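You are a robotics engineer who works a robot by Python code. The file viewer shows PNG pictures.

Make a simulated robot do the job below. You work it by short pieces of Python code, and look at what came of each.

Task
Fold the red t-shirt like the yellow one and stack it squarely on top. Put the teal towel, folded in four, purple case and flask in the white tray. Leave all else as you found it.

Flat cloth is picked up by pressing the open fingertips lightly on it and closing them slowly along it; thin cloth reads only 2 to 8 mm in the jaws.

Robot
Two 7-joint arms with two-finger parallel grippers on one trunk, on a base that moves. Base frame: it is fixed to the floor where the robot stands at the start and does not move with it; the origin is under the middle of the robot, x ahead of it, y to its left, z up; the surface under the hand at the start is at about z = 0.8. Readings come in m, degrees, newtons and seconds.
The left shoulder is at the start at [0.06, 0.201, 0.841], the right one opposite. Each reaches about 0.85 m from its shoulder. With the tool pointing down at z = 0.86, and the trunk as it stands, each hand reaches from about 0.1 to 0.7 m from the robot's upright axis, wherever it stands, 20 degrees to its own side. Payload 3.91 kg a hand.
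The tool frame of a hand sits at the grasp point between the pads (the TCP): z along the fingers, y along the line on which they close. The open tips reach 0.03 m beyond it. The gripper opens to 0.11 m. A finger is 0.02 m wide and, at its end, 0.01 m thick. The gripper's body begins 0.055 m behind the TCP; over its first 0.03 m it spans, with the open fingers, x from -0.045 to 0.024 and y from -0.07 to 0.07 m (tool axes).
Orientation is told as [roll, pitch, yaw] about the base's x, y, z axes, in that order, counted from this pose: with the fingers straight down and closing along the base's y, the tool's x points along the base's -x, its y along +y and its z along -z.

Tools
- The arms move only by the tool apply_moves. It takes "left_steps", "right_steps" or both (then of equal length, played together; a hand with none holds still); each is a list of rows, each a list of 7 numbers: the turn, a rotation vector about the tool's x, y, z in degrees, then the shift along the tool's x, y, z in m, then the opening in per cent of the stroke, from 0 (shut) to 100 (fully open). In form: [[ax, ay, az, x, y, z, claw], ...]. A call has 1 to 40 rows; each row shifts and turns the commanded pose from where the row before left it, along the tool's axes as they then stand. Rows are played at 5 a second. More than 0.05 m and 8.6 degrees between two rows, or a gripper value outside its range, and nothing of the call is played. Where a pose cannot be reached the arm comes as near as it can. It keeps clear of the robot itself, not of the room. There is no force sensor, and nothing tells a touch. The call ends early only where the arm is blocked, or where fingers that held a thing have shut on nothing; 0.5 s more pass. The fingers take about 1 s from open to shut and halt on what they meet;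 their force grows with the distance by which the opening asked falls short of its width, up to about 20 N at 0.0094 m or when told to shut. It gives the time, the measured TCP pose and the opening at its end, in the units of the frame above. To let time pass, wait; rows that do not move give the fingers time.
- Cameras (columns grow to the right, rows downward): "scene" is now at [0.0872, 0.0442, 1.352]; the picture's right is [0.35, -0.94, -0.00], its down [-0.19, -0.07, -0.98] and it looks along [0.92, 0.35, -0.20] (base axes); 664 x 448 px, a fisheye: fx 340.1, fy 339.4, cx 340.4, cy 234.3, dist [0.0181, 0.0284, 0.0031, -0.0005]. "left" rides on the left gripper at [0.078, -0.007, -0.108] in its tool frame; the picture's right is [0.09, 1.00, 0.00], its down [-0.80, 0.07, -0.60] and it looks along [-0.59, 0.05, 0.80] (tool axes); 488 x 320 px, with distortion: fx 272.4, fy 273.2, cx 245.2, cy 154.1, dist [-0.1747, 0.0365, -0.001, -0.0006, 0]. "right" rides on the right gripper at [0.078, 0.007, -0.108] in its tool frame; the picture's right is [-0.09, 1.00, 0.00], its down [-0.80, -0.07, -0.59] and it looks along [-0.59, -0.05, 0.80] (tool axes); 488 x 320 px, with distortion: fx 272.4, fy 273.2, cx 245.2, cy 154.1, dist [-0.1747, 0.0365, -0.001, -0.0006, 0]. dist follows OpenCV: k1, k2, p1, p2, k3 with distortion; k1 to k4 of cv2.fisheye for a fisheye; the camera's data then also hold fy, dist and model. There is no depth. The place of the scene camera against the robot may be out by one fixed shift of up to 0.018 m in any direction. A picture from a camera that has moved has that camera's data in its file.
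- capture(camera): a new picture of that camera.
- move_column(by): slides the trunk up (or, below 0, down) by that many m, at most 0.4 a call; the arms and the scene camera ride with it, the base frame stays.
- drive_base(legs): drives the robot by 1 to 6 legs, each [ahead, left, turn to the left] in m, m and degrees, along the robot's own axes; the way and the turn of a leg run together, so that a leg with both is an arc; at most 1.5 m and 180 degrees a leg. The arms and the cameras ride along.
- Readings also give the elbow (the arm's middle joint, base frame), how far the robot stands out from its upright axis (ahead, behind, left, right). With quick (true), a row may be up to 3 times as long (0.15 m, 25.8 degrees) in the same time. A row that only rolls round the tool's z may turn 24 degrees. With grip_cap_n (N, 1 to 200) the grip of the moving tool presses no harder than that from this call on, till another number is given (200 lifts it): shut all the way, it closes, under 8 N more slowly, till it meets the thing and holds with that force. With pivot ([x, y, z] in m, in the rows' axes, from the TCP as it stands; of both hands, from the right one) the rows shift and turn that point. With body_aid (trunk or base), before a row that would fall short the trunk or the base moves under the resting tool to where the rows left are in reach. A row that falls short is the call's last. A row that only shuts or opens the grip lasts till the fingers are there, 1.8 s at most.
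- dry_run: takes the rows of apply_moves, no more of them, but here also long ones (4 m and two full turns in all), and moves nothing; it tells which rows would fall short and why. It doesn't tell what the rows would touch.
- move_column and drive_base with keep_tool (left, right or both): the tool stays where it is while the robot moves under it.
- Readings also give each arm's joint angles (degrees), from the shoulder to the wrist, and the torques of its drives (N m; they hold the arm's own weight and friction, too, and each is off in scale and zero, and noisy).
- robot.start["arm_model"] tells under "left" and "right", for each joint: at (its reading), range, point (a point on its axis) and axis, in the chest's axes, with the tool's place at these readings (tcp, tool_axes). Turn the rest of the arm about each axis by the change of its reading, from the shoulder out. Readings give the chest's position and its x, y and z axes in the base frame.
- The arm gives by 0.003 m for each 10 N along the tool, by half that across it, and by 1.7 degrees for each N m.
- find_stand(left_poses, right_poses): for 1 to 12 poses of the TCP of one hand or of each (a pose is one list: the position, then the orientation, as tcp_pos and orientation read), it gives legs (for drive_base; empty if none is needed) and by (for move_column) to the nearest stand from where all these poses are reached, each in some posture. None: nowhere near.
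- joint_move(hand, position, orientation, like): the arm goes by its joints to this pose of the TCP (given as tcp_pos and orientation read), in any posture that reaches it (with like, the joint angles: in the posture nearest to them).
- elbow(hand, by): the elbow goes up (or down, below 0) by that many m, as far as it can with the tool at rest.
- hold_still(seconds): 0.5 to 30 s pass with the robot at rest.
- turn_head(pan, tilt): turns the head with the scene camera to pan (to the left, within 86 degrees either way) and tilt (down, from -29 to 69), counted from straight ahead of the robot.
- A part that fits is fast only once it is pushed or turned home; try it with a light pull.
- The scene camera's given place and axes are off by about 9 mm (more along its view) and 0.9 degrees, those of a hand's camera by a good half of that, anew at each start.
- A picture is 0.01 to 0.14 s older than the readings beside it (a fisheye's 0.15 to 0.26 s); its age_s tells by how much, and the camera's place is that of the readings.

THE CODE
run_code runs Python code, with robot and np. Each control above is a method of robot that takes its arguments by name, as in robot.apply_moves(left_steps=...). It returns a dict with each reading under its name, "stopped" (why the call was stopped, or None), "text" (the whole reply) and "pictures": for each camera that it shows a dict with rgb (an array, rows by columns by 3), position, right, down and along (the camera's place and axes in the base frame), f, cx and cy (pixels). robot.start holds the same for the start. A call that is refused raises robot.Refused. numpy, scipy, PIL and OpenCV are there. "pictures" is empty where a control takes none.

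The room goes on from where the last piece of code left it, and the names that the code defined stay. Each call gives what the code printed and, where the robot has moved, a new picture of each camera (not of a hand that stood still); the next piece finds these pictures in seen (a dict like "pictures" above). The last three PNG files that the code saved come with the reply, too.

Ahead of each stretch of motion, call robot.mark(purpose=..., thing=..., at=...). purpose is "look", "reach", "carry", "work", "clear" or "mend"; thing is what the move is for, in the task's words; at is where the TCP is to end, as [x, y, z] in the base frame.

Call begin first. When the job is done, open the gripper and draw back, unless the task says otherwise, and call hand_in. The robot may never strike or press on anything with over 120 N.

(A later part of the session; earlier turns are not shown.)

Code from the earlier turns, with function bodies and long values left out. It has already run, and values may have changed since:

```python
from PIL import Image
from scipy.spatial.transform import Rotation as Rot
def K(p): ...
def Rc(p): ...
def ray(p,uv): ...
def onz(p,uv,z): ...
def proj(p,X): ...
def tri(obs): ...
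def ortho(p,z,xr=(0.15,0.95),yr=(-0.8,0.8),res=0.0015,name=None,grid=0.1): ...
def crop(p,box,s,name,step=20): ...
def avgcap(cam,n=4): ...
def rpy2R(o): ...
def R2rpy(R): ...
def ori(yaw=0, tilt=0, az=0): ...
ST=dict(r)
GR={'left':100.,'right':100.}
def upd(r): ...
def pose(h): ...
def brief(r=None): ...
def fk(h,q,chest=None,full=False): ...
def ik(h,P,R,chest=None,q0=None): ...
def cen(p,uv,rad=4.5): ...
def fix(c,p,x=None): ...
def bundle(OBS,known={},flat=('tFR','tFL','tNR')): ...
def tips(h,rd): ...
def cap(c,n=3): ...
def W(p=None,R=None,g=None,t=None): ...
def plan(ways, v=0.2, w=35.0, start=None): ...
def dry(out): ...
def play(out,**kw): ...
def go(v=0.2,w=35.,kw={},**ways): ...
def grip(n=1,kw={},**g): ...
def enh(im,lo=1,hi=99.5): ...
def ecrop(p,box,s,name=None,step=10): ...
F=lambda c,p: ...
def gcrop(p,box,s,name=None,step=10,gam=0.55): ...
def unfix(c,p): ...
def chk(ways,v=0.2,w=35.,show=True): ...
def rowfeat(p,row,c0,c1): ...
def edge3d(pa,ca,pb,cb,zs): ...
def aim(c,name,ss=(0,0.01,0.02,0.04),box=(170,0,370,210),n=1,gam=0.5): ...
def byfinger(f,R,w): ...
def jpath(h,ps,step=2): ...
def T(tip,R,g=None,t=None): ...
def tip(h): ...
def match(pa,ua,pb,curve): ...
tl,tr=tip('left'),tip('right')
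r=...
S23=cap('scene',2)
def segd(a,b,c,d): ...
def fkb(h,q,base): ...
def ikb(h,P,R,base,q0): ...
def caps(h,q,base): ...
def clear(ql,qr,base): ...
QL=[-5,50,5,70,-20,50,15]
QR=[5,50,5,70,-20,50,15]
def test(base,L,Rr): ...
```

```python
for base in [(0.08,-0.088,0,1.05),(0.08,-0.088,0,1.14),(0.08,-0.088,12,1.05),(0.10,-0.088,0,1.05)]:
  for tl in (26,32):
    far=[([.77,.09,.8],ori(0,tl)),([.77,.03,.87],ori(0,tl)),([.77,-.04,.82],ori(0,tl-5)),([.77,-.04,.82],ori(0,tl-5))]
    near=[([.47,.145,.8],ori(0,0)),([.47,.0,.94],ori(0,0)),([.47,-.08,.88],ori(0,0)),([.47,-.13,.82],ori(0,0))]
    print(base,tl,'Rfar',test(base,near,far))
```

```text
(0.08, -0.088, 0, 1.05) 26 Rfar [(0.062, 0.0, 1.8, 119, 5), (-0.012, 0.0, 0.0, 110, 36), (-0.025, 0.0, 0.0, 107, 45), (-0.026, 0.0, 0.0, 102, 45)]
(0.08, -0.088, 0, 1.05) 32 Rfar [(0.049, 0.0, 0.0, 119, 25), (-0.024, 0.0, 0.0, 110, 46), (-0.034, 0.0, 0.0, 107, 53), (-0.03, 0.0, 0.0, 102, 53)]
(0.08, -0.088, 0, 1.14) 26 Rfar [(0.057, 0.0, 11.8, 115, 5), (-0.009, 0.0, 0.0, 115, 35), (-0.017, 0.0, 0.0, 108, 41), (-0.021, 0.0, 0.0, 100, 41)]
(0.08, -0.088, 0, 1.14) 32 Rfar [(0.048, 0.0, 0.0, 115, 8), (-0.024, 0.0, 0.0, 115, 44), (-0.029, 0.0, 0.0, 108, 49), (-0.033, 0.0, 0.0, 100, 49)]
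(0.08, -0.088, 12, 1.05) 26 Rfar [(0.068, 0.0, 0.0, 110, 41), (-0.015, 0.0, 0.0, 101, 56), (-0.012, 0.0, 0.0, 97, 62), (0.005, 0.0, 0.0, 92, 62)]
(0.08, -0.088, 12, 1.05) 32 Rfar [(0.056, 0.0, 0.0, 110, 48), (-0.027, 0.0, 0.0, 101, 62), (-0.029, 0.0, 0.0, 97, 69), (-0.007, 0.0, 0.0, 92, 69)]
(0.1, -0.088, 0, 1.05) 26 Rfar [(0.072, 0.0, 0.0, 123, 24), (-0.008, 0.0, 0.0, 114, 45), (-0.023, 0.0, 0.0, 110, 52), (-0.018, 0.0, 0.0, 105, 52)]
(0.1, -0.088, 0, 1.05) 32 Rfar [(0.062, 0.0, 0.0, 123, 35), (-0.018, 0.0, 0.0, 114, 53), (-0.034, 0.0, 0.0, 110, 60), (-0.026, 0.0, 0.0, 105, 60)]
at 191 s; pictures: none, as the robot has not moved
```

```python
for cz in (1.05,1.13):
 for y,hd in [(-0.2,15),(-0.26,15),(-0.26,22),(-0.32,20),(-0.32,28)]:
    base=(0.09,y,hd,cz)
    far=[([.785,-.225,.8],ori(0,10)),([.785,-.16,.87],ori(0,10)),([.78,-.09,.82],ori(0,12))]
    near=[([.49,-.325,.8],ori(0,0)),([.48,-.18,.94],ori(0,0)),([.47,-.04,.82],ori(0,0))]
    print(base,test(base,near,far))
```

```text
(0.09, -0.2, 15, 1.05) [(-0.002, 0.0, 0.0, 74, 59), (0.012, 0.0, 0.0, 93, 50), (0.1, 0.0, 0.0, 109, 43)]
(0.09, -0.26, 15, 1.05) [(0.006, 0.0, 0.0, 85, 51), (0.021, 0.0, 0.0, 98, 38), (0.096, 0.0, 0.0, 110, 23)]
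(0.09, -0.26, 22, 1.05) [(0.01, 0.0, 0.0, 79, 61), (0.027, 0.0, 0.0, 93, 50), (0.111, 0.0, 0.0, 104, 40)]
(0.09, -0.32, 20, 1.05) [(0.018, 0.0, 0.0, 89, 49), (0.034, 0.0, 0.0, 98, 31), (0.1, 0.0, 3.1, 104, 5)]
(0.09, -0.32, 28, 1.05) [(0.023, 0.0, 0.0, 82, 60), (0.045, 0.0, 0.0, 91, 47), (0.113, 0.0, 0.0, 97, 33)]
(0.09, -0.2, 15, 1.13) [(0.001, 0.0, 0.0, 72, 56), (0.017, 0.0, 0.0, 97, 50), (0.103, 0.0, 0.0, 107, 40)]
(0.09, -0.26, 15, 1.13) [(0.011, 0.0, 0.0, 82, 48), (0.022, 0.0, 0.0, 102, 39), (0.101, 0.0, 0.0, 108, 18)]
(0.09, -0.26, 22, 1.13) [(0.011, 0.0, 0.0, 76, 58), (0.038, 0.0, 0.0, 97, 51), (0.118, 0.0, 0.0, 102, 37)]
(0.09, -0.32, 20, 1.13) [(0.018, 0.0, 0.0, 86, 45), (0.041, 0.0, 0.0, 101, 32), (0.107, 0.0, 7.2, 103, 5)]
(0.09, -0.32, 28, 1.13) [(0.027, 0.0, 0.0, 80, 57), (0.047, 0.0, 0.0, 95, 47), (0.12, 0.0, 0.0, 96, 29)]
at 191 s; pictures: none, as the robot has not moved
```

```python
NM=['upper','elbow','fore','wrist','body','cam','fing']
def cleard(ql,qr,base):
    o=sorted((round(float(segd(a,b,c,d)-r1-r2),3),NM[i],NM[j]) for i,(a,b,r1) in enumerate(caps('left',ql,base)) for j,(c,d,r2) in enumerate(caps('right',qr,base)))
    return o[:2]
def fam(h,P,R,base):
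    o=[]
    for s in (-70,-45,-20,0,20,45,70):
        q,e=ikb(h,np.array(P)-.03*R[:,2],R,base,[s*0.7,55,s,70,-20-s*.5,50,15])
        if e<1: o.append(q)
    return o
for base in [(0.08,-0.088,0,1.05),(0.09,-0.2,15,1.05),(0.09,-0.26,22,1.05)]:
    FL=fam('left',[.49,-.325,.8],ori(0,0),base); FR=fam('right',[.785,-.225,.8],ori(0,10),base)
    print(base); print(' L elbows',[fkb('left',q,base)[2][3].round(2).tolist() for q in FL]); print(' R elbows',[fkb('right',q,base)[2][3].round(2).tolist() for q in FR])
    for ql in FL[::2]: print('  ',[cleard(ql,qr,base)[0] for qr in FR[::2]])
```

```text
(0.08, -0.088, 0, 1.05)
 L elbows [[0.26, -0.17, 1.19], [0.3, -0.15, 1.2], [0.33, -0.12, 1.2], [0.36, -0.1, 1.2], [0.39, -0.07, 1.19], [0.41, -0.05, 1.16], [0.44, -0.03, 1.12]]
 R elbows [[0.45, -0.21, 1.14], [0.46, -0.24, 1.15], [0.46, -0.27, 1.15], [0.46, -0.29, 1.15], [0.47, -0.31, 1.13], [0.47, -0.34, 1.11], [0.47, -0.36, 1.09]]
   [(-0.098, 'fore', 'upper'), (-0.08, 'fore', 'upper'), (-0.06, 'fore', 'upper'), (-0.055, 'fore', 'elbow')]
   [(-0.101, 'fore', 'upper'), (-0.064, 'fore', 'upper'), (-0.046, 'fore', 'upper'), (-0.055, 'fore', 'elbow')]
   [(-0.076, 'fore', 'upper'), (-0.04, 'fore', 'upper'), (-0.036, 'fore', 'elbow'), (-0.055, 'fore', 'elbow')]
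   [(-0.045, 'fore', 'elbow'), (-0.027, 'fore', 'elbow'), (-0.032, 'fore', 'elbow'), (-0.059, 'fore', 'elbow')]
(0.09, -0.2, 15, 1.05)
 L elbows [[0.26, -0.23, 1.22], [0.29, -0.2, 1.23], [0.32, -0.16, 1.24], [0.34, -0.13, 1.23], [0.37, -0.1, 1.22], [0.4, -0.07, 1.18], [0.42, -0.04, 1.14]]
 R elbows [[0.47, -0.23, 1.18], [0.48, -0.27, 1.2], [0.49, -0.3, 1.2], [0.5, -0.34, 1.2], [0.51, -0.36, 1.18], [0.52, -0.4, 1.15], [0.53, -0.43, 1.12]]
   [(-0.098, 'fore', 'upper'), (-0.054, 'fore', 'upper'), (-0.022, 'fore', 'upper'), (0.006, 'fore', 'upper')]
   [(-0.082, 'fore', 'upper'), (-0.032, 'fore', 'upper'), (-0.002, 'fore', 'upper'), (0.014, 'fore', 'upper')]
   [(-0.055, 'fore', 'upper'), (-0.009, 'fore', 'upper'), (0.016, 'fore', 'upper'), (0.016, 'fore', 'upper')]
   [(-0.005, 'fore', 'upper'), (0.023, 'fore', 'upper'), (0.031, 'fore', 'elbow'), (0.017, 'fore', 'upper')]
(0.09, -0.26, 22, 1.05)
 L elbows [[0.26, -0.26, 1.23], [0.29, -0.22, 1.24], [0.31, -0.18, 1.25], [0.33, -0.15, 1.24], [0.35, -0.12, 1.22], [0.38, -0.08, 1.19], [0.4, -0.05, 1.14]]
 R elbows [[0.47, -0.25, 1.19], [0.49, -0.28, 1.2], [0.5, -0.32, 1.21], [0.51, -0.35, 1.2], [0.53, -0.38, 1.19], [0.54, -0.42, 1.16], [0.55, -0.45, 1.12]]
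   [(-0.089, 'fore', 'upper'), (-0.042, 'fore', 'upper'), (-0.01, 'fore', 'upper'), (0.022, 'fore', 'upper')]
   [(-0.067, 'fore', 'upper'), (-0.015, 'fore', 'upper'), (0.014, 'fore', 'upper'), (0.034, 'fore', 'upper')]
   [(-0.045, 'fore', 'upper'), (0.004, 'fore', 'upper'), (0.025, 'fore', 'upper'), (0.029, 'fore', 'upper')]
   [(0.001, 'fore', 'upper'), (0.033, 'fore', 'upper'), (0.035, 'fore', 'upper'), (0.031, 'fore', 'upper')]
at 191 s; pictures: none, as the robot has not moved
```

```python
robot.mark(purpose="clear", thing="red t-shirt", at=[0.66,-0.37,1.06])
tl,tr=tip('left'),tip('right')
grip(n=2,left=22,right=22)
ways={'left':[T(tl+[0.028,0,0.006],ori(90,15,0),t=0.6),T(tl+[0.025,0.005,0.06],ori(85,16,0),t=0.5),T([0.66,0.15,0.99],ori(40,8,0),35),T([0.52,0.15,1.05],ori(0,0,0),45)],
      'right':[T(tr+[0.028,0,0.006],ori(90,34,-50),t=0.6),T(tr+[0.025,0.0,0.06],ori(85,30,-45),t=0.5),T([0.72,-0.30,0.99],ori(40,14,-20),35),T([0.64,-0.38,1.05],ori(0,5,0),45)]}
out,ok=chk(ways,v=0.2,w=40)
if ok:
    r=play(out); brief(r)
    S24=cap('scene',4); ortho(S24,0.806,xr=(0.25,0.9),yr=(-0.45,0.5),res=0.0008,name='a.png',grid=0.05)
```

```text
19 rows every row is in reach
left [  4.  14.  14.  93. -24.  77.  16.] 0.0 elbow [0.22 0.23 1.36]
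right [-24.  35. -44.  68.   5.  76. -13.] 0.0 elbow [ 0.32 -0.31  1.34]
left [0.519, 0.1482, 1.0798] [0.0, 0.0, 0.2] w 0.0502 q [4.7, 14.4, 14.5, 93.5, -24.0, 77.1, 16.1]
right [0.6362, -0.3814, 1.0795] [0.2, -5.1, -0.1] w 0.0486 q [-23.8, 34.9, -43.0, 68.0, 4.8, 75.4, -13.4]
t 201.5 base [0.0802, -0.0858, 0.1] chest [0.0817, -0.0886, 1.0497]
at 202 s; pictures: scene, right, left, a.png
```

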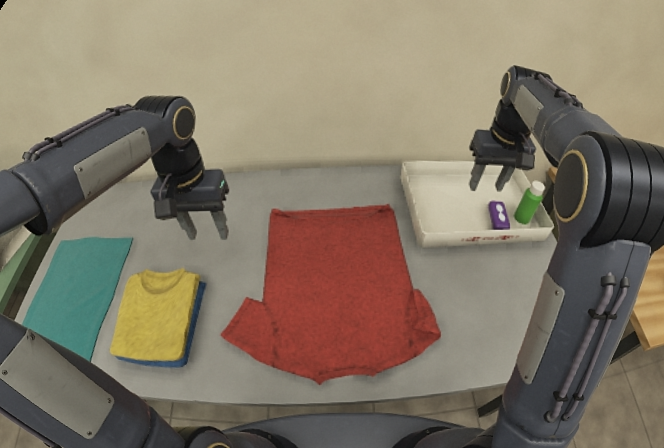

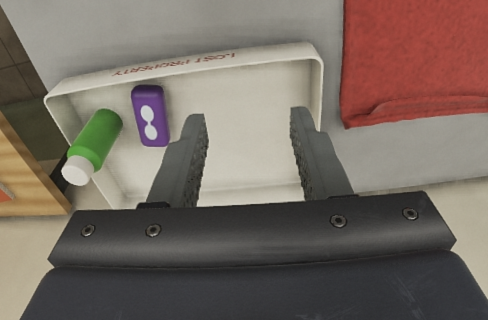

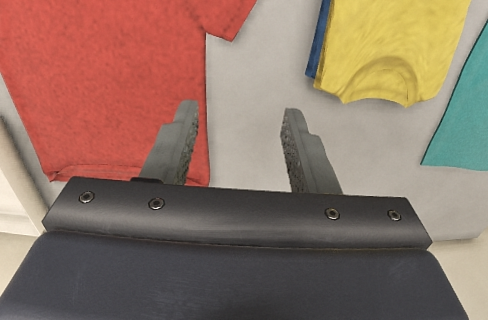

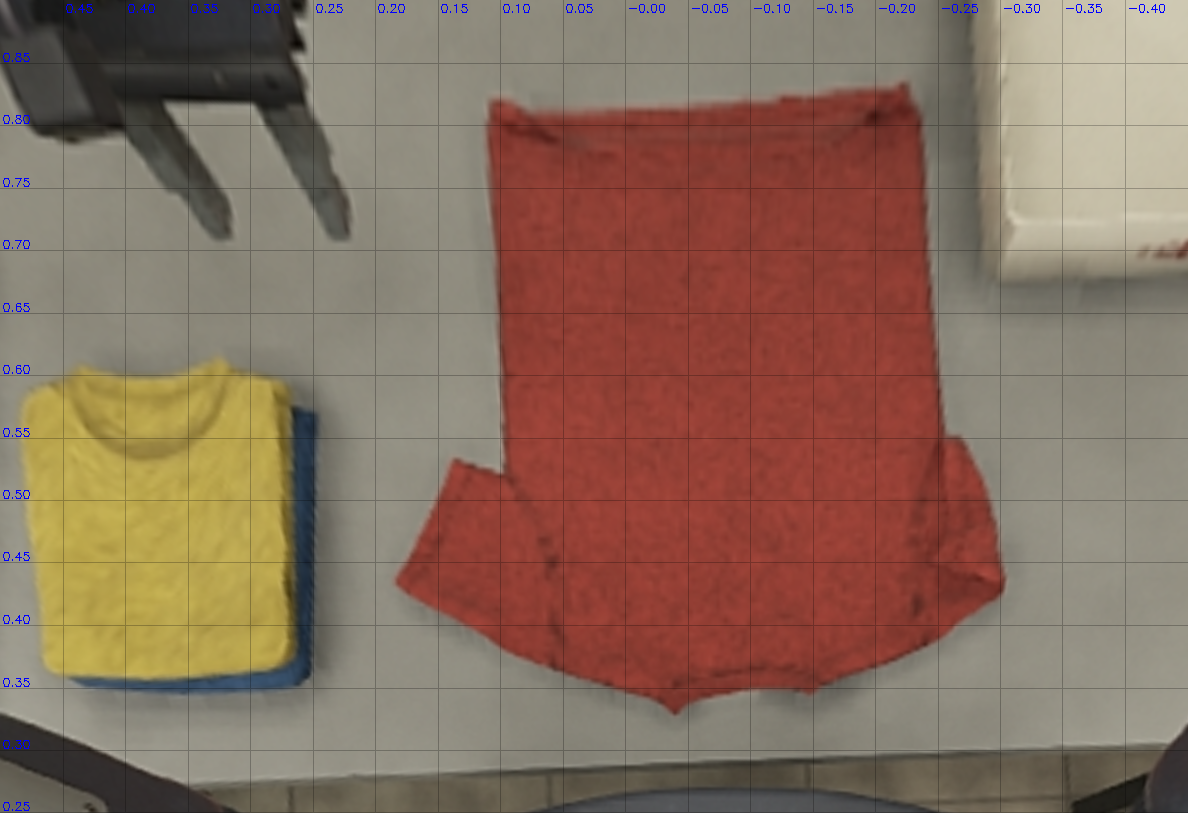

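```python
S24=cap('scene',10); R24=cap('right',6); L24=cap('left',6)
Image.fromarray(np.hstack([ecrop(S24,(390,275,455,375),8),gcrop(S24,(390,275,455,375),8,None,10,0.7)])).save('a.png')
Image.fromarray(np.vstack([gcrop(R24,(330,60,488,140),8,None,10,0.7)[:,:1200],gcrop(L24,(40,130,220,195),7,None,10,0.8)[:,:1200],gcrop(S24,(260,195,410,235),8,None,10,0.7)[:,:1200]])).save('b.png')
ortho(L24,0.826,xr=(0.48,0.65),yr=(0.2,0.5),res=0.0004,name='c.png',grid=0.05);
```

```text
at 202 s; pictures: a.png, b.png, c.png
```

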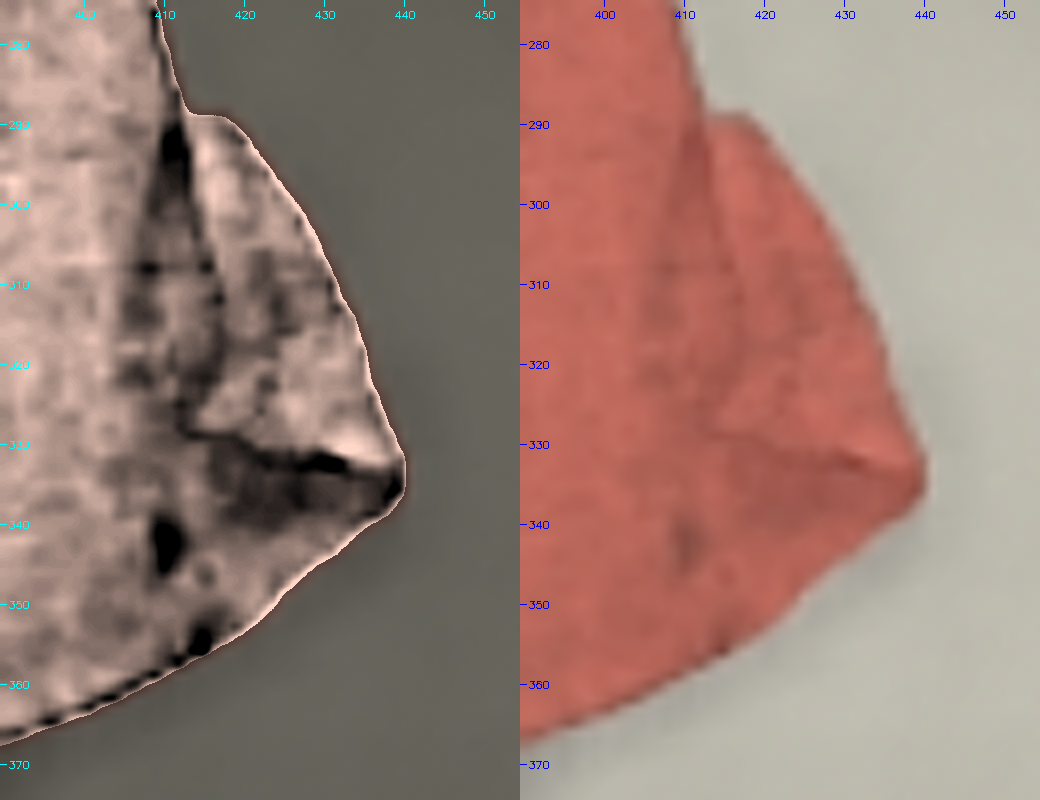

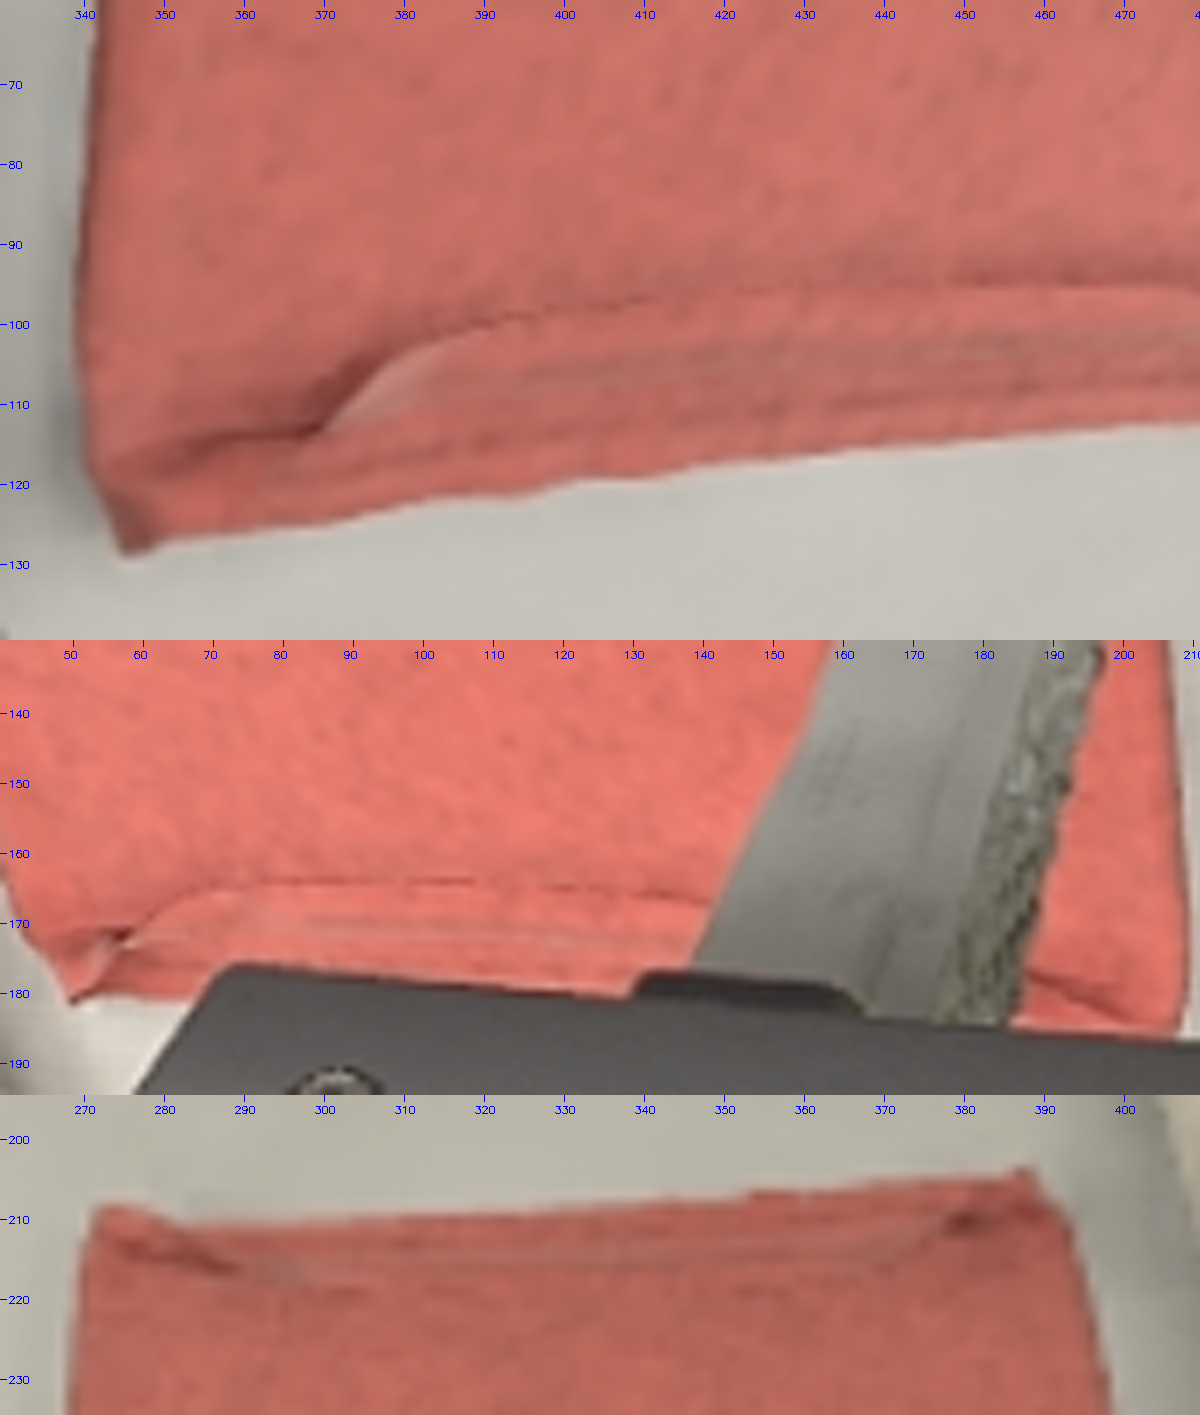

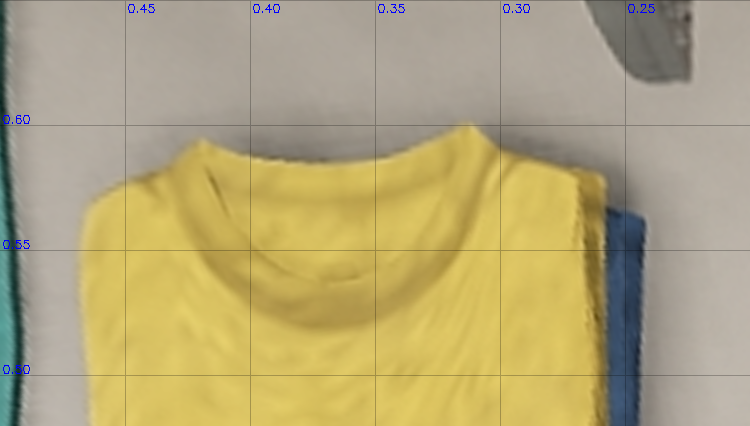

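```python
AX=np.radians(3.8); U=np.array([np.cos(AX),np.sin(AX),0]); V=np.array([-np.sin(AX),np.cos(AX),0]); O=np.array([0.534,-0.080,0])
def sh(a,s,z): return O+a*U+s*V+[0,0,z]
def tosh(P): P=np.array(P,float).reshape(-1,3); return np.c_[(P-O)@U,(P-O)@V]
pts={'hemL':(270.5,213),'hemR':(393,212),'pitL':(263,302),'pitR':(412,289),'colL':(320,385),'colR':(374,377),'cuffL1':(247,297),'cuffL2':(221,334),'slR':(440,333),'slR2':(432,310),'hemC':(330,209)}
for k,v in pts.items(): print(k,tosh(onz(S24,[v],0.805)).round(3))
print('R cam hem edge',tosh(onz(R24,[(341.5,60),(339,100),(341,118),(345,128),(440,117)],0.805)).round(3).tolist())
print('L cam edge',tosh(onz(L24,[(206,35),(206,100),(209,180),(233,41)],0.805)).round(3).tolist())
def virt(base,w):
    c=np.array(ST['chest position']); Z=Rot.from_euler('z',-base[2],degrees=True).as_matrix()
    return W(Z@(w['p']-[base[0],base[1],0])+[c[0],c[1],0],Z@w['R'],w['g'],w['t'])
Rn=ori(3.8); Rf=ori(3.8,10,3.8)
waysR={'left':[T(sh(-0.10,-0.05,0.96),Rn),T(sh(-0.095,-0.195,0.85),Rn),T(sh(-0.095,-0.195,0.803),Rn),T(sh(-0.095,-0.16,0.86),Rn),T(sh(-0.095,-0.105,0.885),Rn),T(sh(-0.095,-0.03,0.82),Rn)],
       'right':[T(sh(0.245,-0.16,0.9),Rf),T(sh(0.25,-0.158,0.85),Rf),T(sh(0.25,-0.158,0.803),Rf),T(sh(0.25,-0.135,0.835),Rf),T(sh(0.25,-0.105,0.85),Rf),T(sh(0.25,-0.06,0.82),Rf)]}
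for base in [(0.082,-0.088,0),(0.09,-0.16,10),(0.09,-0.22,18),(0.09,-0.27,22)]:
    out,ps=plan({h:[virt(base,w) for w in ws] for h,ws in waysR.items()},v=0.2)
    print(base,dry(out)['text'], test((*base,1.05),[(w['p']+.03*w['R'][:,2],w['R']) for w in waysR['left']],[(w['p']+.03*w['R'][:,2],w['R']) for w in waysR['right']]))
```

```text
hemL [[0.281 0.171]]
hemR [[ 0.257 -0.172]]
pitL [[-0.002  0.175]]
pitR [[ 0.006 -0.174]]
colL [[-0.203  0.052]]
colR [[-0.195 -0.058]]
cuffL1 [[0.013 0.214]]
cuffL2 [[-0.081  0.268]]
slR [[-0.114 -0.216]]
slR2 [[-0.055 -0.21 ]]
hemC [[0.282 0.003]]
R cam hem edge [[0.161, -0.174], [0.23, -0.174], [0.266, -0.168], [0.288, -0.159], [0.287, 0.024]]
L cam edge [[0.005, 0.18], [0.104, 0.176], [0.271, 0.173], [0.012, 0.218]]
(0.082, -0.088, 0) left hand would fall short: row 10 (row 10: the arm would meet the other arm; short by 0.025 m and 0.0 degrees; another posture of the arm reaches the last pose; with body_aid the robot looks for a place from which the rows are in reach) [(0.057, 0.0, 0.0, 101, 37), (-0.05, 0.0, 0.0, 79, 37), (-0.034, 0.0, 0.0, 79, 37), (-0.05, 0.0, 0.0, 86, 36), (-0.027, 0.0, 0.0, 96, 34), (0.03, 0.0, 0.0, 109, 30)]
(0.09, -0.16, 10) left hand would fall short: row 10, 11 (row 10: the arm would meet the other arm; short by 0.017 m and 0.0 degrees; another posture of the arm reaches the last pose; with body_aid the robot looks for a place from which the rows are in reach) [(0.093, 0.0, 0.0, 104, 52), (-0.011, 0.0, 0.0, 86, 52), (0.011, 0.0, 0.0, 87, 52), (-0.001, 0.0, 0.0, 93, 51), (0.018, 0.0, 0.0, 101, 48), (0.071, 0.0, 0.0, 111, 42)]
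(0.09, -0.22, 18) left hand would fall short: row 11 (row 11: the arm would meet the other arm; short by 0.04 m and 0.0 degrees; another posture of the arm reaches the last pose; with body_aid the robot looks for a place from which the rows are in reach) [(0.118, 0.0, 0.0, 104, 57), (0.008, 0.0, 0.0, 90, 57), (0.025, 0.0, 0.0, 91, 57), (0.022, 0.0, 0.0, 96, 55), (0.045, 0.0, 0.0, 102, 51), (0.093, 0.0, 0.0, 110, 45)]
(0.09, -0.27, 22) left hand would fall short: row 11 (row 11: the arm would meet the other arm; short by 0.012 m and 0.0 degrees; another posture of the arm reaches the last pose; with body_aid the robot looks for a place from which the rows are in reach) [(0.131, 0.0, 0.0, 104, 56), (0.031, 0.0, 0.0, 94, 56), (0.042, 0.0, 0.0, 95, 56), (0.031, 0.0, 0.0, 98, 53), (0.055, 0.0, 0.0, 103, 49), (0.097, 0.0, 0.0, 109, 40)]
at 202 s; pictures: scene
```

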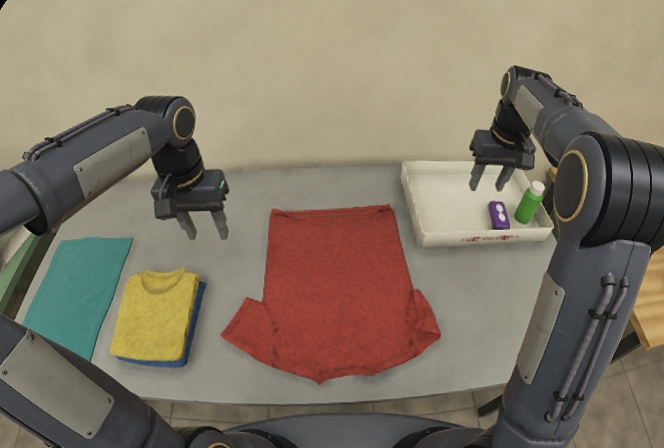

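```python
def mkR(tn,tf,an=-0.10,yn=3.8):
    Rn=ori(yn,tn,3.8); Rf=ori(3.8,tf,3.8)
    return {'left':[T(sh(an,-0.06,0.88),Rn),T(sh(an,-0.197,0.83),Rn),T(sh(an,-0.197,0.803),Rn),T(sh(an,-0.16,0.86),Rn),T(sh(an,-0.105,0.885),Rn),T(sh(an,-0.03,0.82),Rn)],
       'right':[T(sh(0.24,-0.165,0.92),Rf),T(sh(0.25,-0.158,0.85),Rf),T(sh(0.25,-0.158,0.803),Rf),T(sh(0.25,-0.135,0.835),Rf),T(sh(0.25,-0.105,0.85),Rf),T(sh(0.25,-0.06,0.82),Rf)]}
for base in [(0.09,-0.16,10),(0.09,-0.22,18),(0.09,-0.27,22),(0.09,-0.32,26)]:
  for tn,tf in [(0,10),(0,25),(-15,10),(15,10),(-15,25)]:
    w_=mkR(tn,tf); out,ps=plan({h:[virt(base,w) for w in ws] for h,ws in w_.items()},v=0.2)
    print(base,tn,tf,dry(out)['text'][:130])
```

```text
(0.09, -0.16, 10) 0 10 left hand would fall short: row 17, 18 (row 17: the arm would meet the other arm; short by 0.022 m and 0.0 degrees; another postur
(0.09, -0.16, 10) 0 25 every row is in reach
(0.09, -0.16, 10) -15 10 left hand would fall short: row 17, 18 (row 17: the arm would meet the other arm; short by 0.008 m and 0.0 degrees; another postur
(0.09, -0.16, 10) 15 10 left hand would fall short: row 16, 17, 18 (row 16: the arm would meet the other arm; short by 0.008 m and 0.0 degrees; another po
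(0.09, -0.16, 10) -15 25 left hand would fall short: row 18 (row 18: the arm would meet the other arm; short by 0.041 m and 0.0 degrees; another posture of
(0.09, -0.22, 18) 0 10 left hand would fall short: row 18 (row 18: the arm would meet the other arm; short by 0.021 m and 0.0 degrees; another posture of
(0.09, -0.22, 18) 0 25 every row is in reach
(0.09, -0.22, 18) -15 10 left hand would fall short: row 18 (row 18: the arm would meet the other arm; short by 0.011 m and 0.0 degrees; another posture of
(0.09, -0.22, 18) 15 10 left hand would fall short: row 17 (row 17: the arm would meet the other arm; short by 0.023 m and 0.0 degrees; another posture of
(0.09, -0.22, 18) -15 25 left hand would fall short: row 18 (row 18: the arm would meet the other arm; short by 0.021 m and 0.0 degrees; another posture of
(0.09, -0.27, 22) 0 10 left hand would fall short: row 17 (row 17: the arm would meet the other arm; short by 0.012 m and 0.0 degrees; another posture of
(0.09, -0.27, 22) 0 25 every row is in reach
(0.09, -0.27, 22) -15 10 every row is in reach
(0.09, -0.27, 22) 15 10 every row is in reach
(0.09, -0.27, 22) -15 25 left hand would fall short: row 17 (row 17: the arm would meet the other arm; short by 0.041 m and 0.0 degrees; another posture of
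(0.09, -0.32, 26) 0 10 every row is in reach
(0.09, -0.32, 26) 0 25 every row is in reach
(0.09, -0.32, 26) -15 10 every row is in reach
(0.09, -0.32, 26) 15 10 every row is in reach
(0.09, -0.32, 26) -15 25 left hand would fall short: row 16, 17 (row 16: the arm would meet the other arm; short by 0.011 m and 0.0 degrees; another postur
at 202 s; pictures: scene
```

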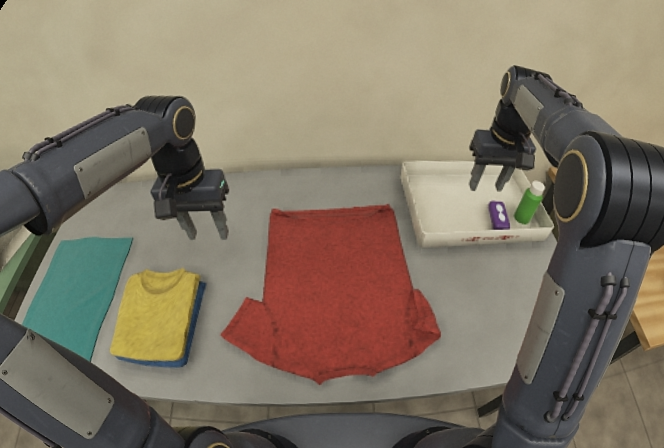

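```python
for base in [(0.082,-0.088,0),(0.09,-0.088,12),(0.09,-0.16,10),(0.09,-0.16,18),(0.09,-0.22,18),(0.09,-0.27,22)]:
  o=[]
  for tf in (14,18,22,26,30):
    w_=mkR(0,tf); out,ps=plan({h:[virt(base,w) for w in ws] for h,ws in w_.items()},v=0.2)
    t=dry(out)['text']; o.append((tf,'ok' if 'every' in t else t[t.find('short by'):][:16]))
  print(base,o)
```

```text
(0.082, -0.088, 0) [(14, 'short by 0.031 m'), (18, 'short by 0.006 m'), (22, 'short by 0.019 m'), (26, 'short by 0.018 m'), (30, 'short by 0.019 m')]
(0.09, -0.088, 12) [(14, 'short by 0.01 m '), (18, 'ok'), (22, 'ok'), (26, 'ok'), (30, 'ok')]
(0.09, -0.16, 10) [(14, 'short by 0.039 m'), (18, 'ok'), (22, 'ok'), (26, 'ok'), (30, 'ok')]
(0.09, -0.16, 18) [(14, 'ok'), (18, 'ok'), (22, 'ok'), (26, 'ok'), (30, 'ok')]
(0.09, -0.22, 18) [(14, 'ok'), (18, 'ok'), (22, 'ok'), (26, 'ok'), (30, 'ok')]
(0.09, -0.27, 22) [(14, 'ok'), (18, 'ok'), (22, 'ok'), (26, 'ok'), (30, 'ok')]
at 202 s; pictures: scene
```

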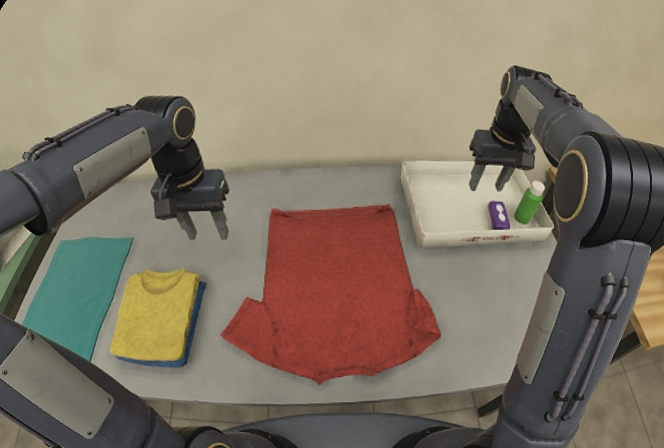

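```python
def drive_to(x,y,hd,**kw):
    c=np.array(ST['chest position'][:2]); h0=np.degrees(np.arctan2(ST['chest axes'][0][1],ST['chest axes'][0][0])); dh=hd-h0
    d=Rot.from_euler('z',-(h0+dh/2),degrees=True).as_matrix()[:2,:2]@(np.array([x,y])-c); d=d/np.sinc(np.radians(dh)/2/np.pi)
    r=upd(robot.drive_base(legs=[[float(d[0]),float(d[1]),float(dh)]],**kw)); return r
Rn=ori(3.8); Rf=ori(3.8,17,3.8)
robot.mark(purpose="reach", thing="red t-shirt", at=sh(-0.10,-0.204,0.833).tolist())
r=drive_to(0.085,-0.18,18); brief(r)
ways={'left':[T(sh(-0.10,-0.10,0.89),Rn,36),T(sh(-0.10,-0.204,0.84),Rn,33)],
      'right':[T(sh(0.23,-0.17,0.92),Rf,32),T(sh(0.25,-0.163,0.84),Rf,28)]}
out,ok=chk(ways,v=0.2)
if ok:
    r=play(out); brief(r)
    L25=cap('left',3); R25=cap('right',3); gcrop(L25,(130,0,360,180),4.5,'a.png',20,0.7); gcrop(R25,(130,0,360,180),4.5,'b.png',20,0.7)
```

```text
left [0.4267, 0.182, 1.0796] [0.0, 0.0, 18.5] w 0.0502 q [4.7, 14.4, 14.5, 93.5, -24.0, 77.0, 16.2]
right [0.7031, -0.2846, 1.0795] [0.2, -5.0, 18.2] w 0.0486 q [-23.8, 34.9, -42.9, 68.0, 4.8, 75.4, -13.4]
t 203.0 base [0.0837, -0.1809, 18.1] chest [0.085, -0.1798, 1.0497]
15 rows every row is in reach
left [-47.  67.  18.  82. -34.  55.  67.] 0.0 elbow [ 0.33 -0.06  1.25]
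right [-16.  60. -39.  69.  15.  40.   1.] 0.0 elbow [ 0.47 -0.25  1.24]
left [0.4484, -0.2897, 0.8701] [0.1, 0.0, 3.8] w 0.0372 q [-44.1, 67.0, 21.4, 82.9, -37.9, 56.6, 69.7]
right [0.7863, -0.2264, 0.8691] [0.0, -17.1, 3.7] w 0.0315 q [-15.6, 59.2, -37.6, 69.2, 13.4, 39.3, 1.8]
t 207.2 base [0.0837, -0.1808, 18.1] chest [0.0859, -0.1811, 1.0493]
at 207 s; pictures: scene, right, left, a.png, b.png
```

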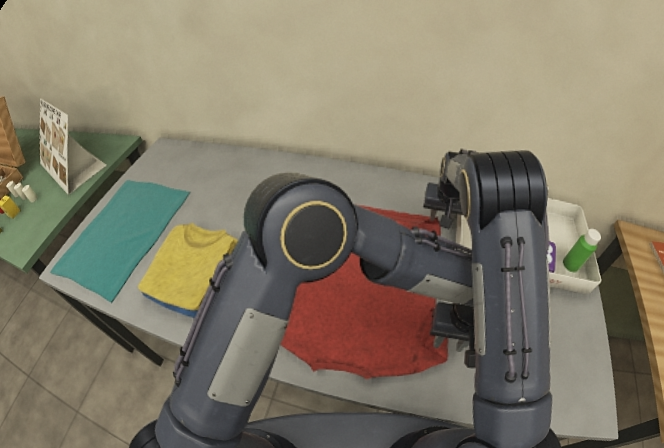

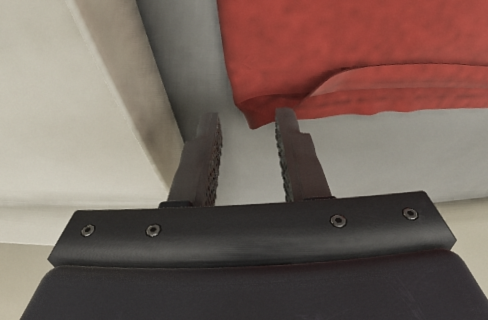

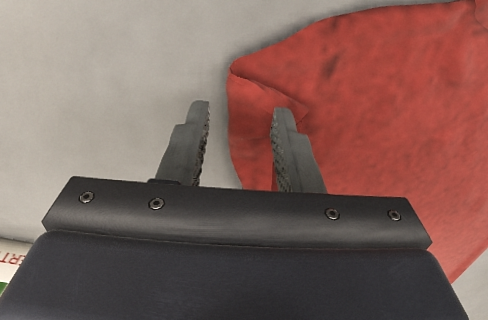

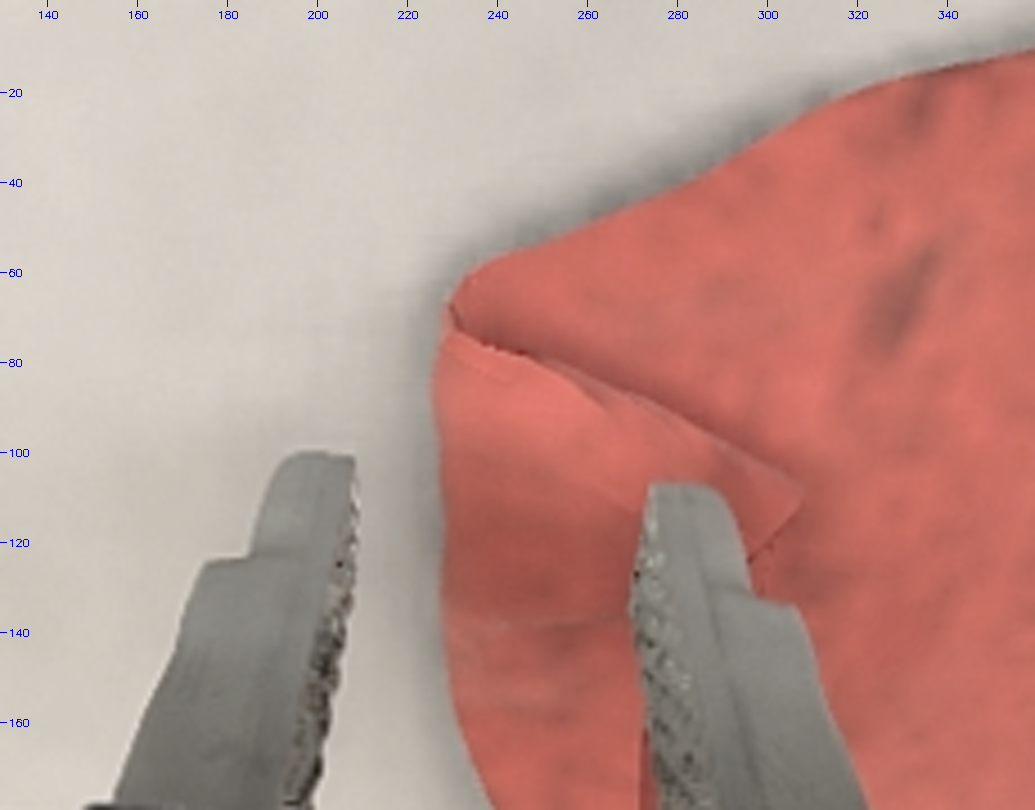

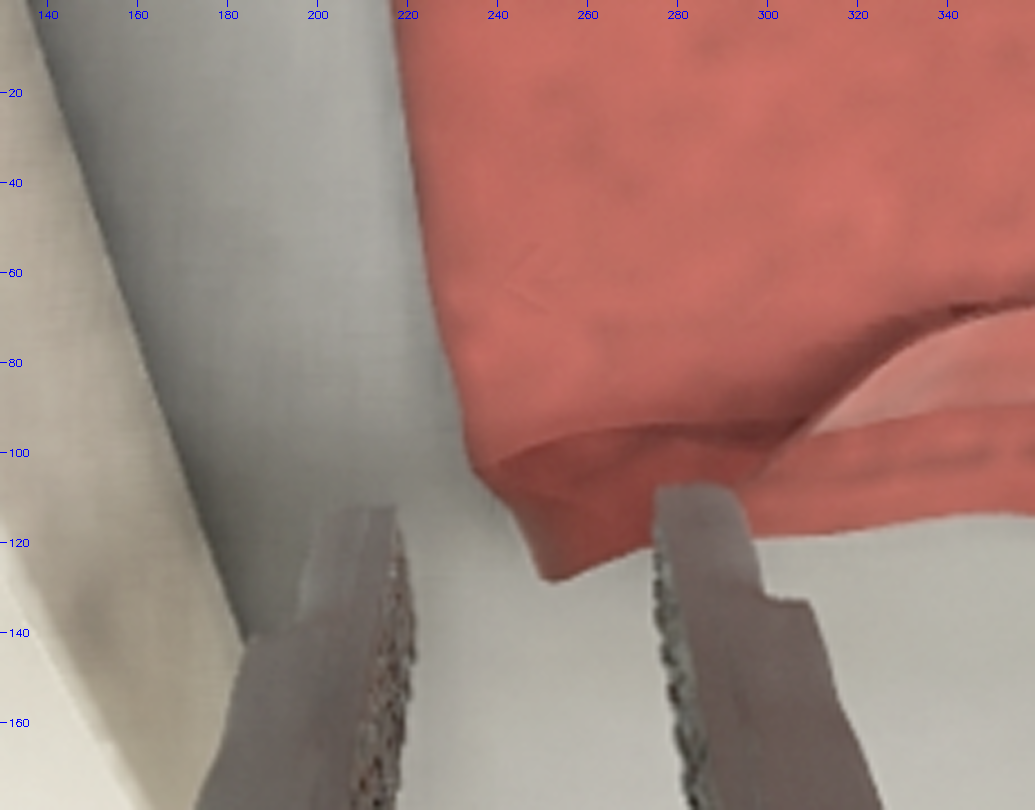

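```python
print('sleeve edge',tosh(onz(L25,[(229,68),(226,85),(228,110),(228,140),(307,108)],0.812)).round(3).tolist())
print('hem edge',tosh(onz(R25,[(217,5),(225,60),(232,88),(234,103),(252,128),(320,117)],0.807)).round(3).tolist())
def zt(h):
    p,R=pose(h); w=ST[h+'_grip_width']/2
    return min((p+R@[sx*.01,sy*w,.03])[2] for sx in (1,-1) for sy in (1,-1))
def tq(n=6):
    return np.mean([[ (lambda r:r['left_joint torques']+r['right_joint torques'])(robot.capture(camera='left'))] for i in range(n)],axis=0)[0].round(2)
print(robot.capture(camera='left').keys())
```

```text
sleeve edge [[-0.12, -0.212], [-0.108, -0.214], [-0.09, -0.211], [-0.064, -0.21], [-0.096, -0.155]]
hem edge [[0.193, -0.173], [0.228, -0.173], [0.25, -0.171], [0.264, -0.171], [0.291, -0.16], [0.284, -0.108]]
dict_keys(['stopped', 'text', 'taken', 'pictures'])
at 207 s; pictures: none, as the robot has not moved
```

```python
def rep(tag=''):
    print(tag,' '.join('%s z=%.4f tq=%s'%(h[0],zt(h),ST[h+'_joint torques'][:6]) for h in ('left','right')))
r=go(left=[T(sh(-0.092,-0.2005,0.808),Rn)],right=[T(sh(0.245,-0.1625,0.811),Rf)],v=0.05); rep('808')
def dz(**d):
    o={}
    for h,x in d.items():
        p,R=pose(h); o[h]=[[0,0,0,*map(float,R.T@[0,0,x]),GR[h]]]
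    return play(o)
dz(left=-0.003,right=-0.003); rep('805')
dz(left=-0.003,right=-0.003); rep('802')
L25=cap('left',1); R25=cap('right',1); Image.fromarray(np.hstack([gcrop(L25,(170,50,330,180),4.5,None,20,0.7),gcrop(R25,(170,50,330,180),4.5,None,20,0.7)])).save('a.png')
```

```text
808 l z=0.8076 tq=[-3.06, -16.37, 2.96, -4.08, -0.09, 0.01] r z=0.8078 tq=[-6.42, -17.95, -1.23, -5.0, 0.02, -0.3]
805 l z=0.8054 tq=[-3.63, -16.53, 2.89, -3.67, -0.05, 0.04] r z=0.8053 tq=[-6.76, -17.69, -1.18, -4.66, -0.02, -0.43]
802 l z=0.8044 tq=[-3.05, -14.35, 2.3, -3.24, -0.03, -0.04] r z=0.8028 tq=[-6.03, -16.04, -0.81, -4.3, 0.0, -0.15]
at 210 s; pictures: scene, right, left, a.png
```

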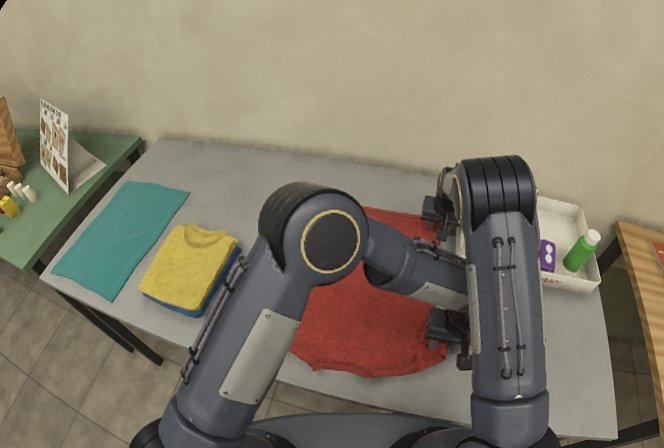

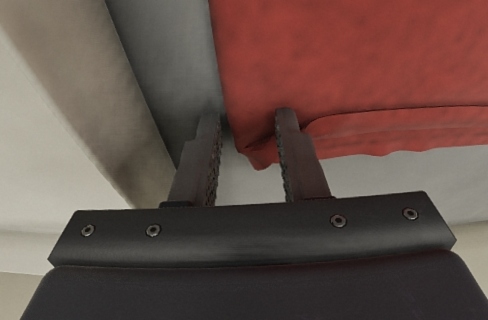

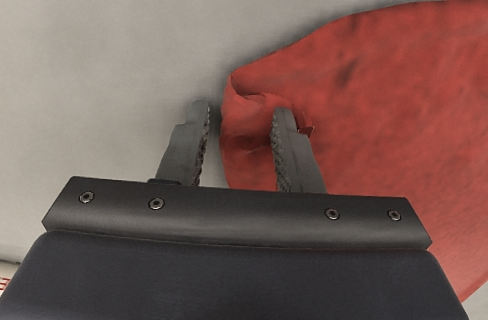

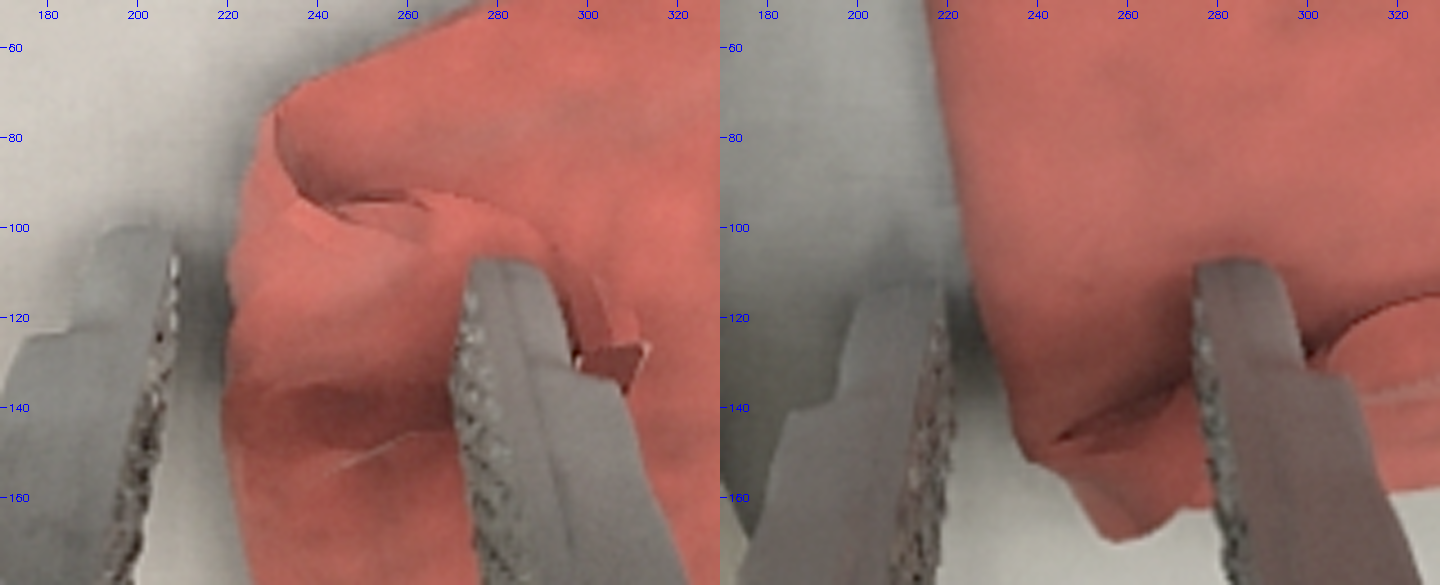

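```python
def pinch(n=6,**side):
    # side: +1 keeps the +y finger still, -1 the -y finger, 0 closes evenly
    o={}
    for h,s in side.items():
        w=ST[h+'_grip_width']; g=GR[h]; d=s*(w-0.006)/2/n
        o[h]=[[0,0,0,0,d,0,float(g*(1-(i+1)/n))] for i in range(n)]+[[0,0,0,0,0,0,0]]
    return play(o)
r=pinch(left=1,right=1); brief(r); rep()
L26=cap('left',1); R26=cap('right',1); Image.fromarray(np.hstack([gcrop(L26,(170,50,330,200),4.5,None,20,0.7),gcrop(R26,(170,50,330,200),4.5,None,20,0.7)])).save('a.png')
print(tosh(tip('left')),tosh(tip('right')))
```

```text
left [0.4549, -0.2713, 0.8346] [-0.2, -0.3, 4.0] w 0.0039 q [-42.3, 69.3, 18.6, 85.1, -39.8, 51.0, 69.4]
right [0.7791, -0.2142, 0.8343] [0.3, -17.1, 3.8] w 0.0026 q [-15.7, 63.0, -37.4, 70.3, 16.0, 35.1, 1.4]
t 211.7 base [0.0837, -0.1808, 18.1] chest [0.0854, -0.1812, 1.0501]
 l z=0.8045 tq=[-2.66, -13.99, 1.53, -2.19, -0.18, 0.12] r z=0.8027 tq=[-6.17, -15.34, -0.67, -3.78, 0.07, -0.04]
[[-0.0914 -0.1857]] [[ 0.2445 -0.15  ]]
at 212 s; pictures: scene, right, left, a.png
```

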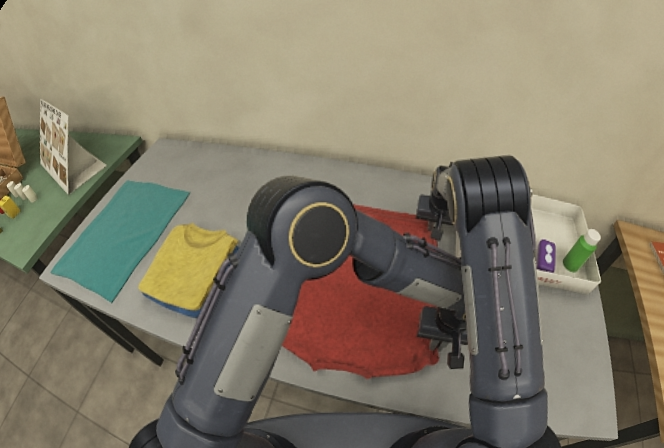

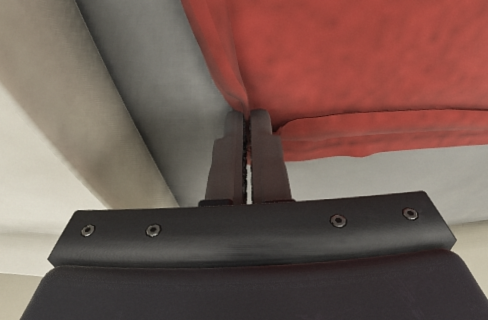

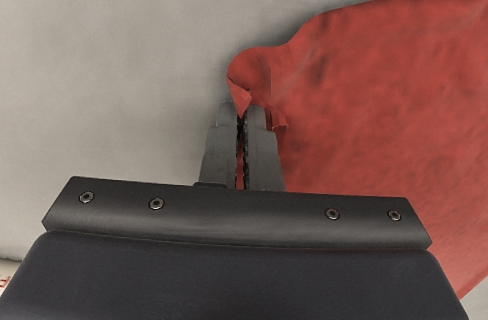

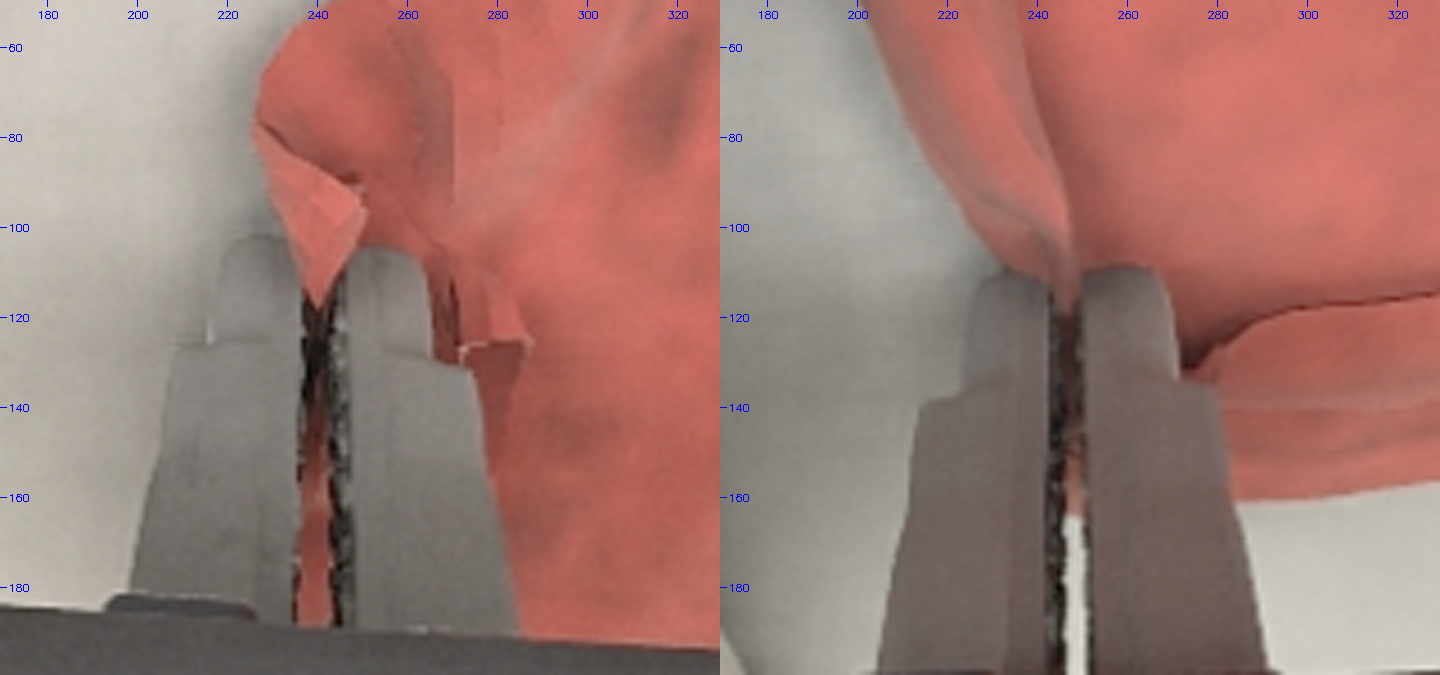

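```python
def arc(a,s0,s1,z0,z1,R,hf=0.85,n=6):
    c=(s0+s1)/2; r_=(s0-s1)/2; o=[]
    for th in np.linspace(0,np.pi,n+1)[1:]:
        o.append(T(sh(a,c+r_*np.cos(th),z0+(z1-z0)*th/np.pi+hf*abs(r_)*np.sin(th)),R))
    return o
robot.mark(purpose="work", thing="red t-shirt", at=sh(-0.0914,-0.027,0.846).tolist())
ways={'left':arc(-0.0914,-0.1857,-0.027,0.8045,0.816,Rn,0.8),'right':arc(0.2445,-0.150,-0.062,0.806,0.815,Rf,0.8)}
out,ok=chk(ways,v=0.09)
if ok:
    r=play(out); brief(r)
    S27=cap('scene',3); ortho(S27,0.808,xr=(0.25,0.9),yr=(-0.4,0.3),res=0.0008,name='a.png',grid=0.05)
```

```text
15 rows every row is in reach
left [-26.  54.  15. 106. -44.  43.  60.] 0.0 elbow [0.33 0.06 1.28]
right [-23.  69. -39.  62.  15.  41.  12.] 0.0 elbow [ 0.46 -0.19  1.21]
left [0.4441, -0.1114, 0.844] [0.3, 0.2, 3.6] w 0.0036 q [-25.7, 53.9, 15.2, 106.1, -44.3, 43.3, 60.3]
right [0.7732, -0.1257, 0.8422] [-0.2, -17.1, 3.9] w 0.0026 q [-23.5, 69.1, -39.4, 62.8, 15.1, 40.7, 12.4]
t 215.9 base [0.0837, -0.1808, 18.1] chest [0.0857, -0.1803, 1.0501]
at 216 s; pictures: scene, right, left, a.png
```

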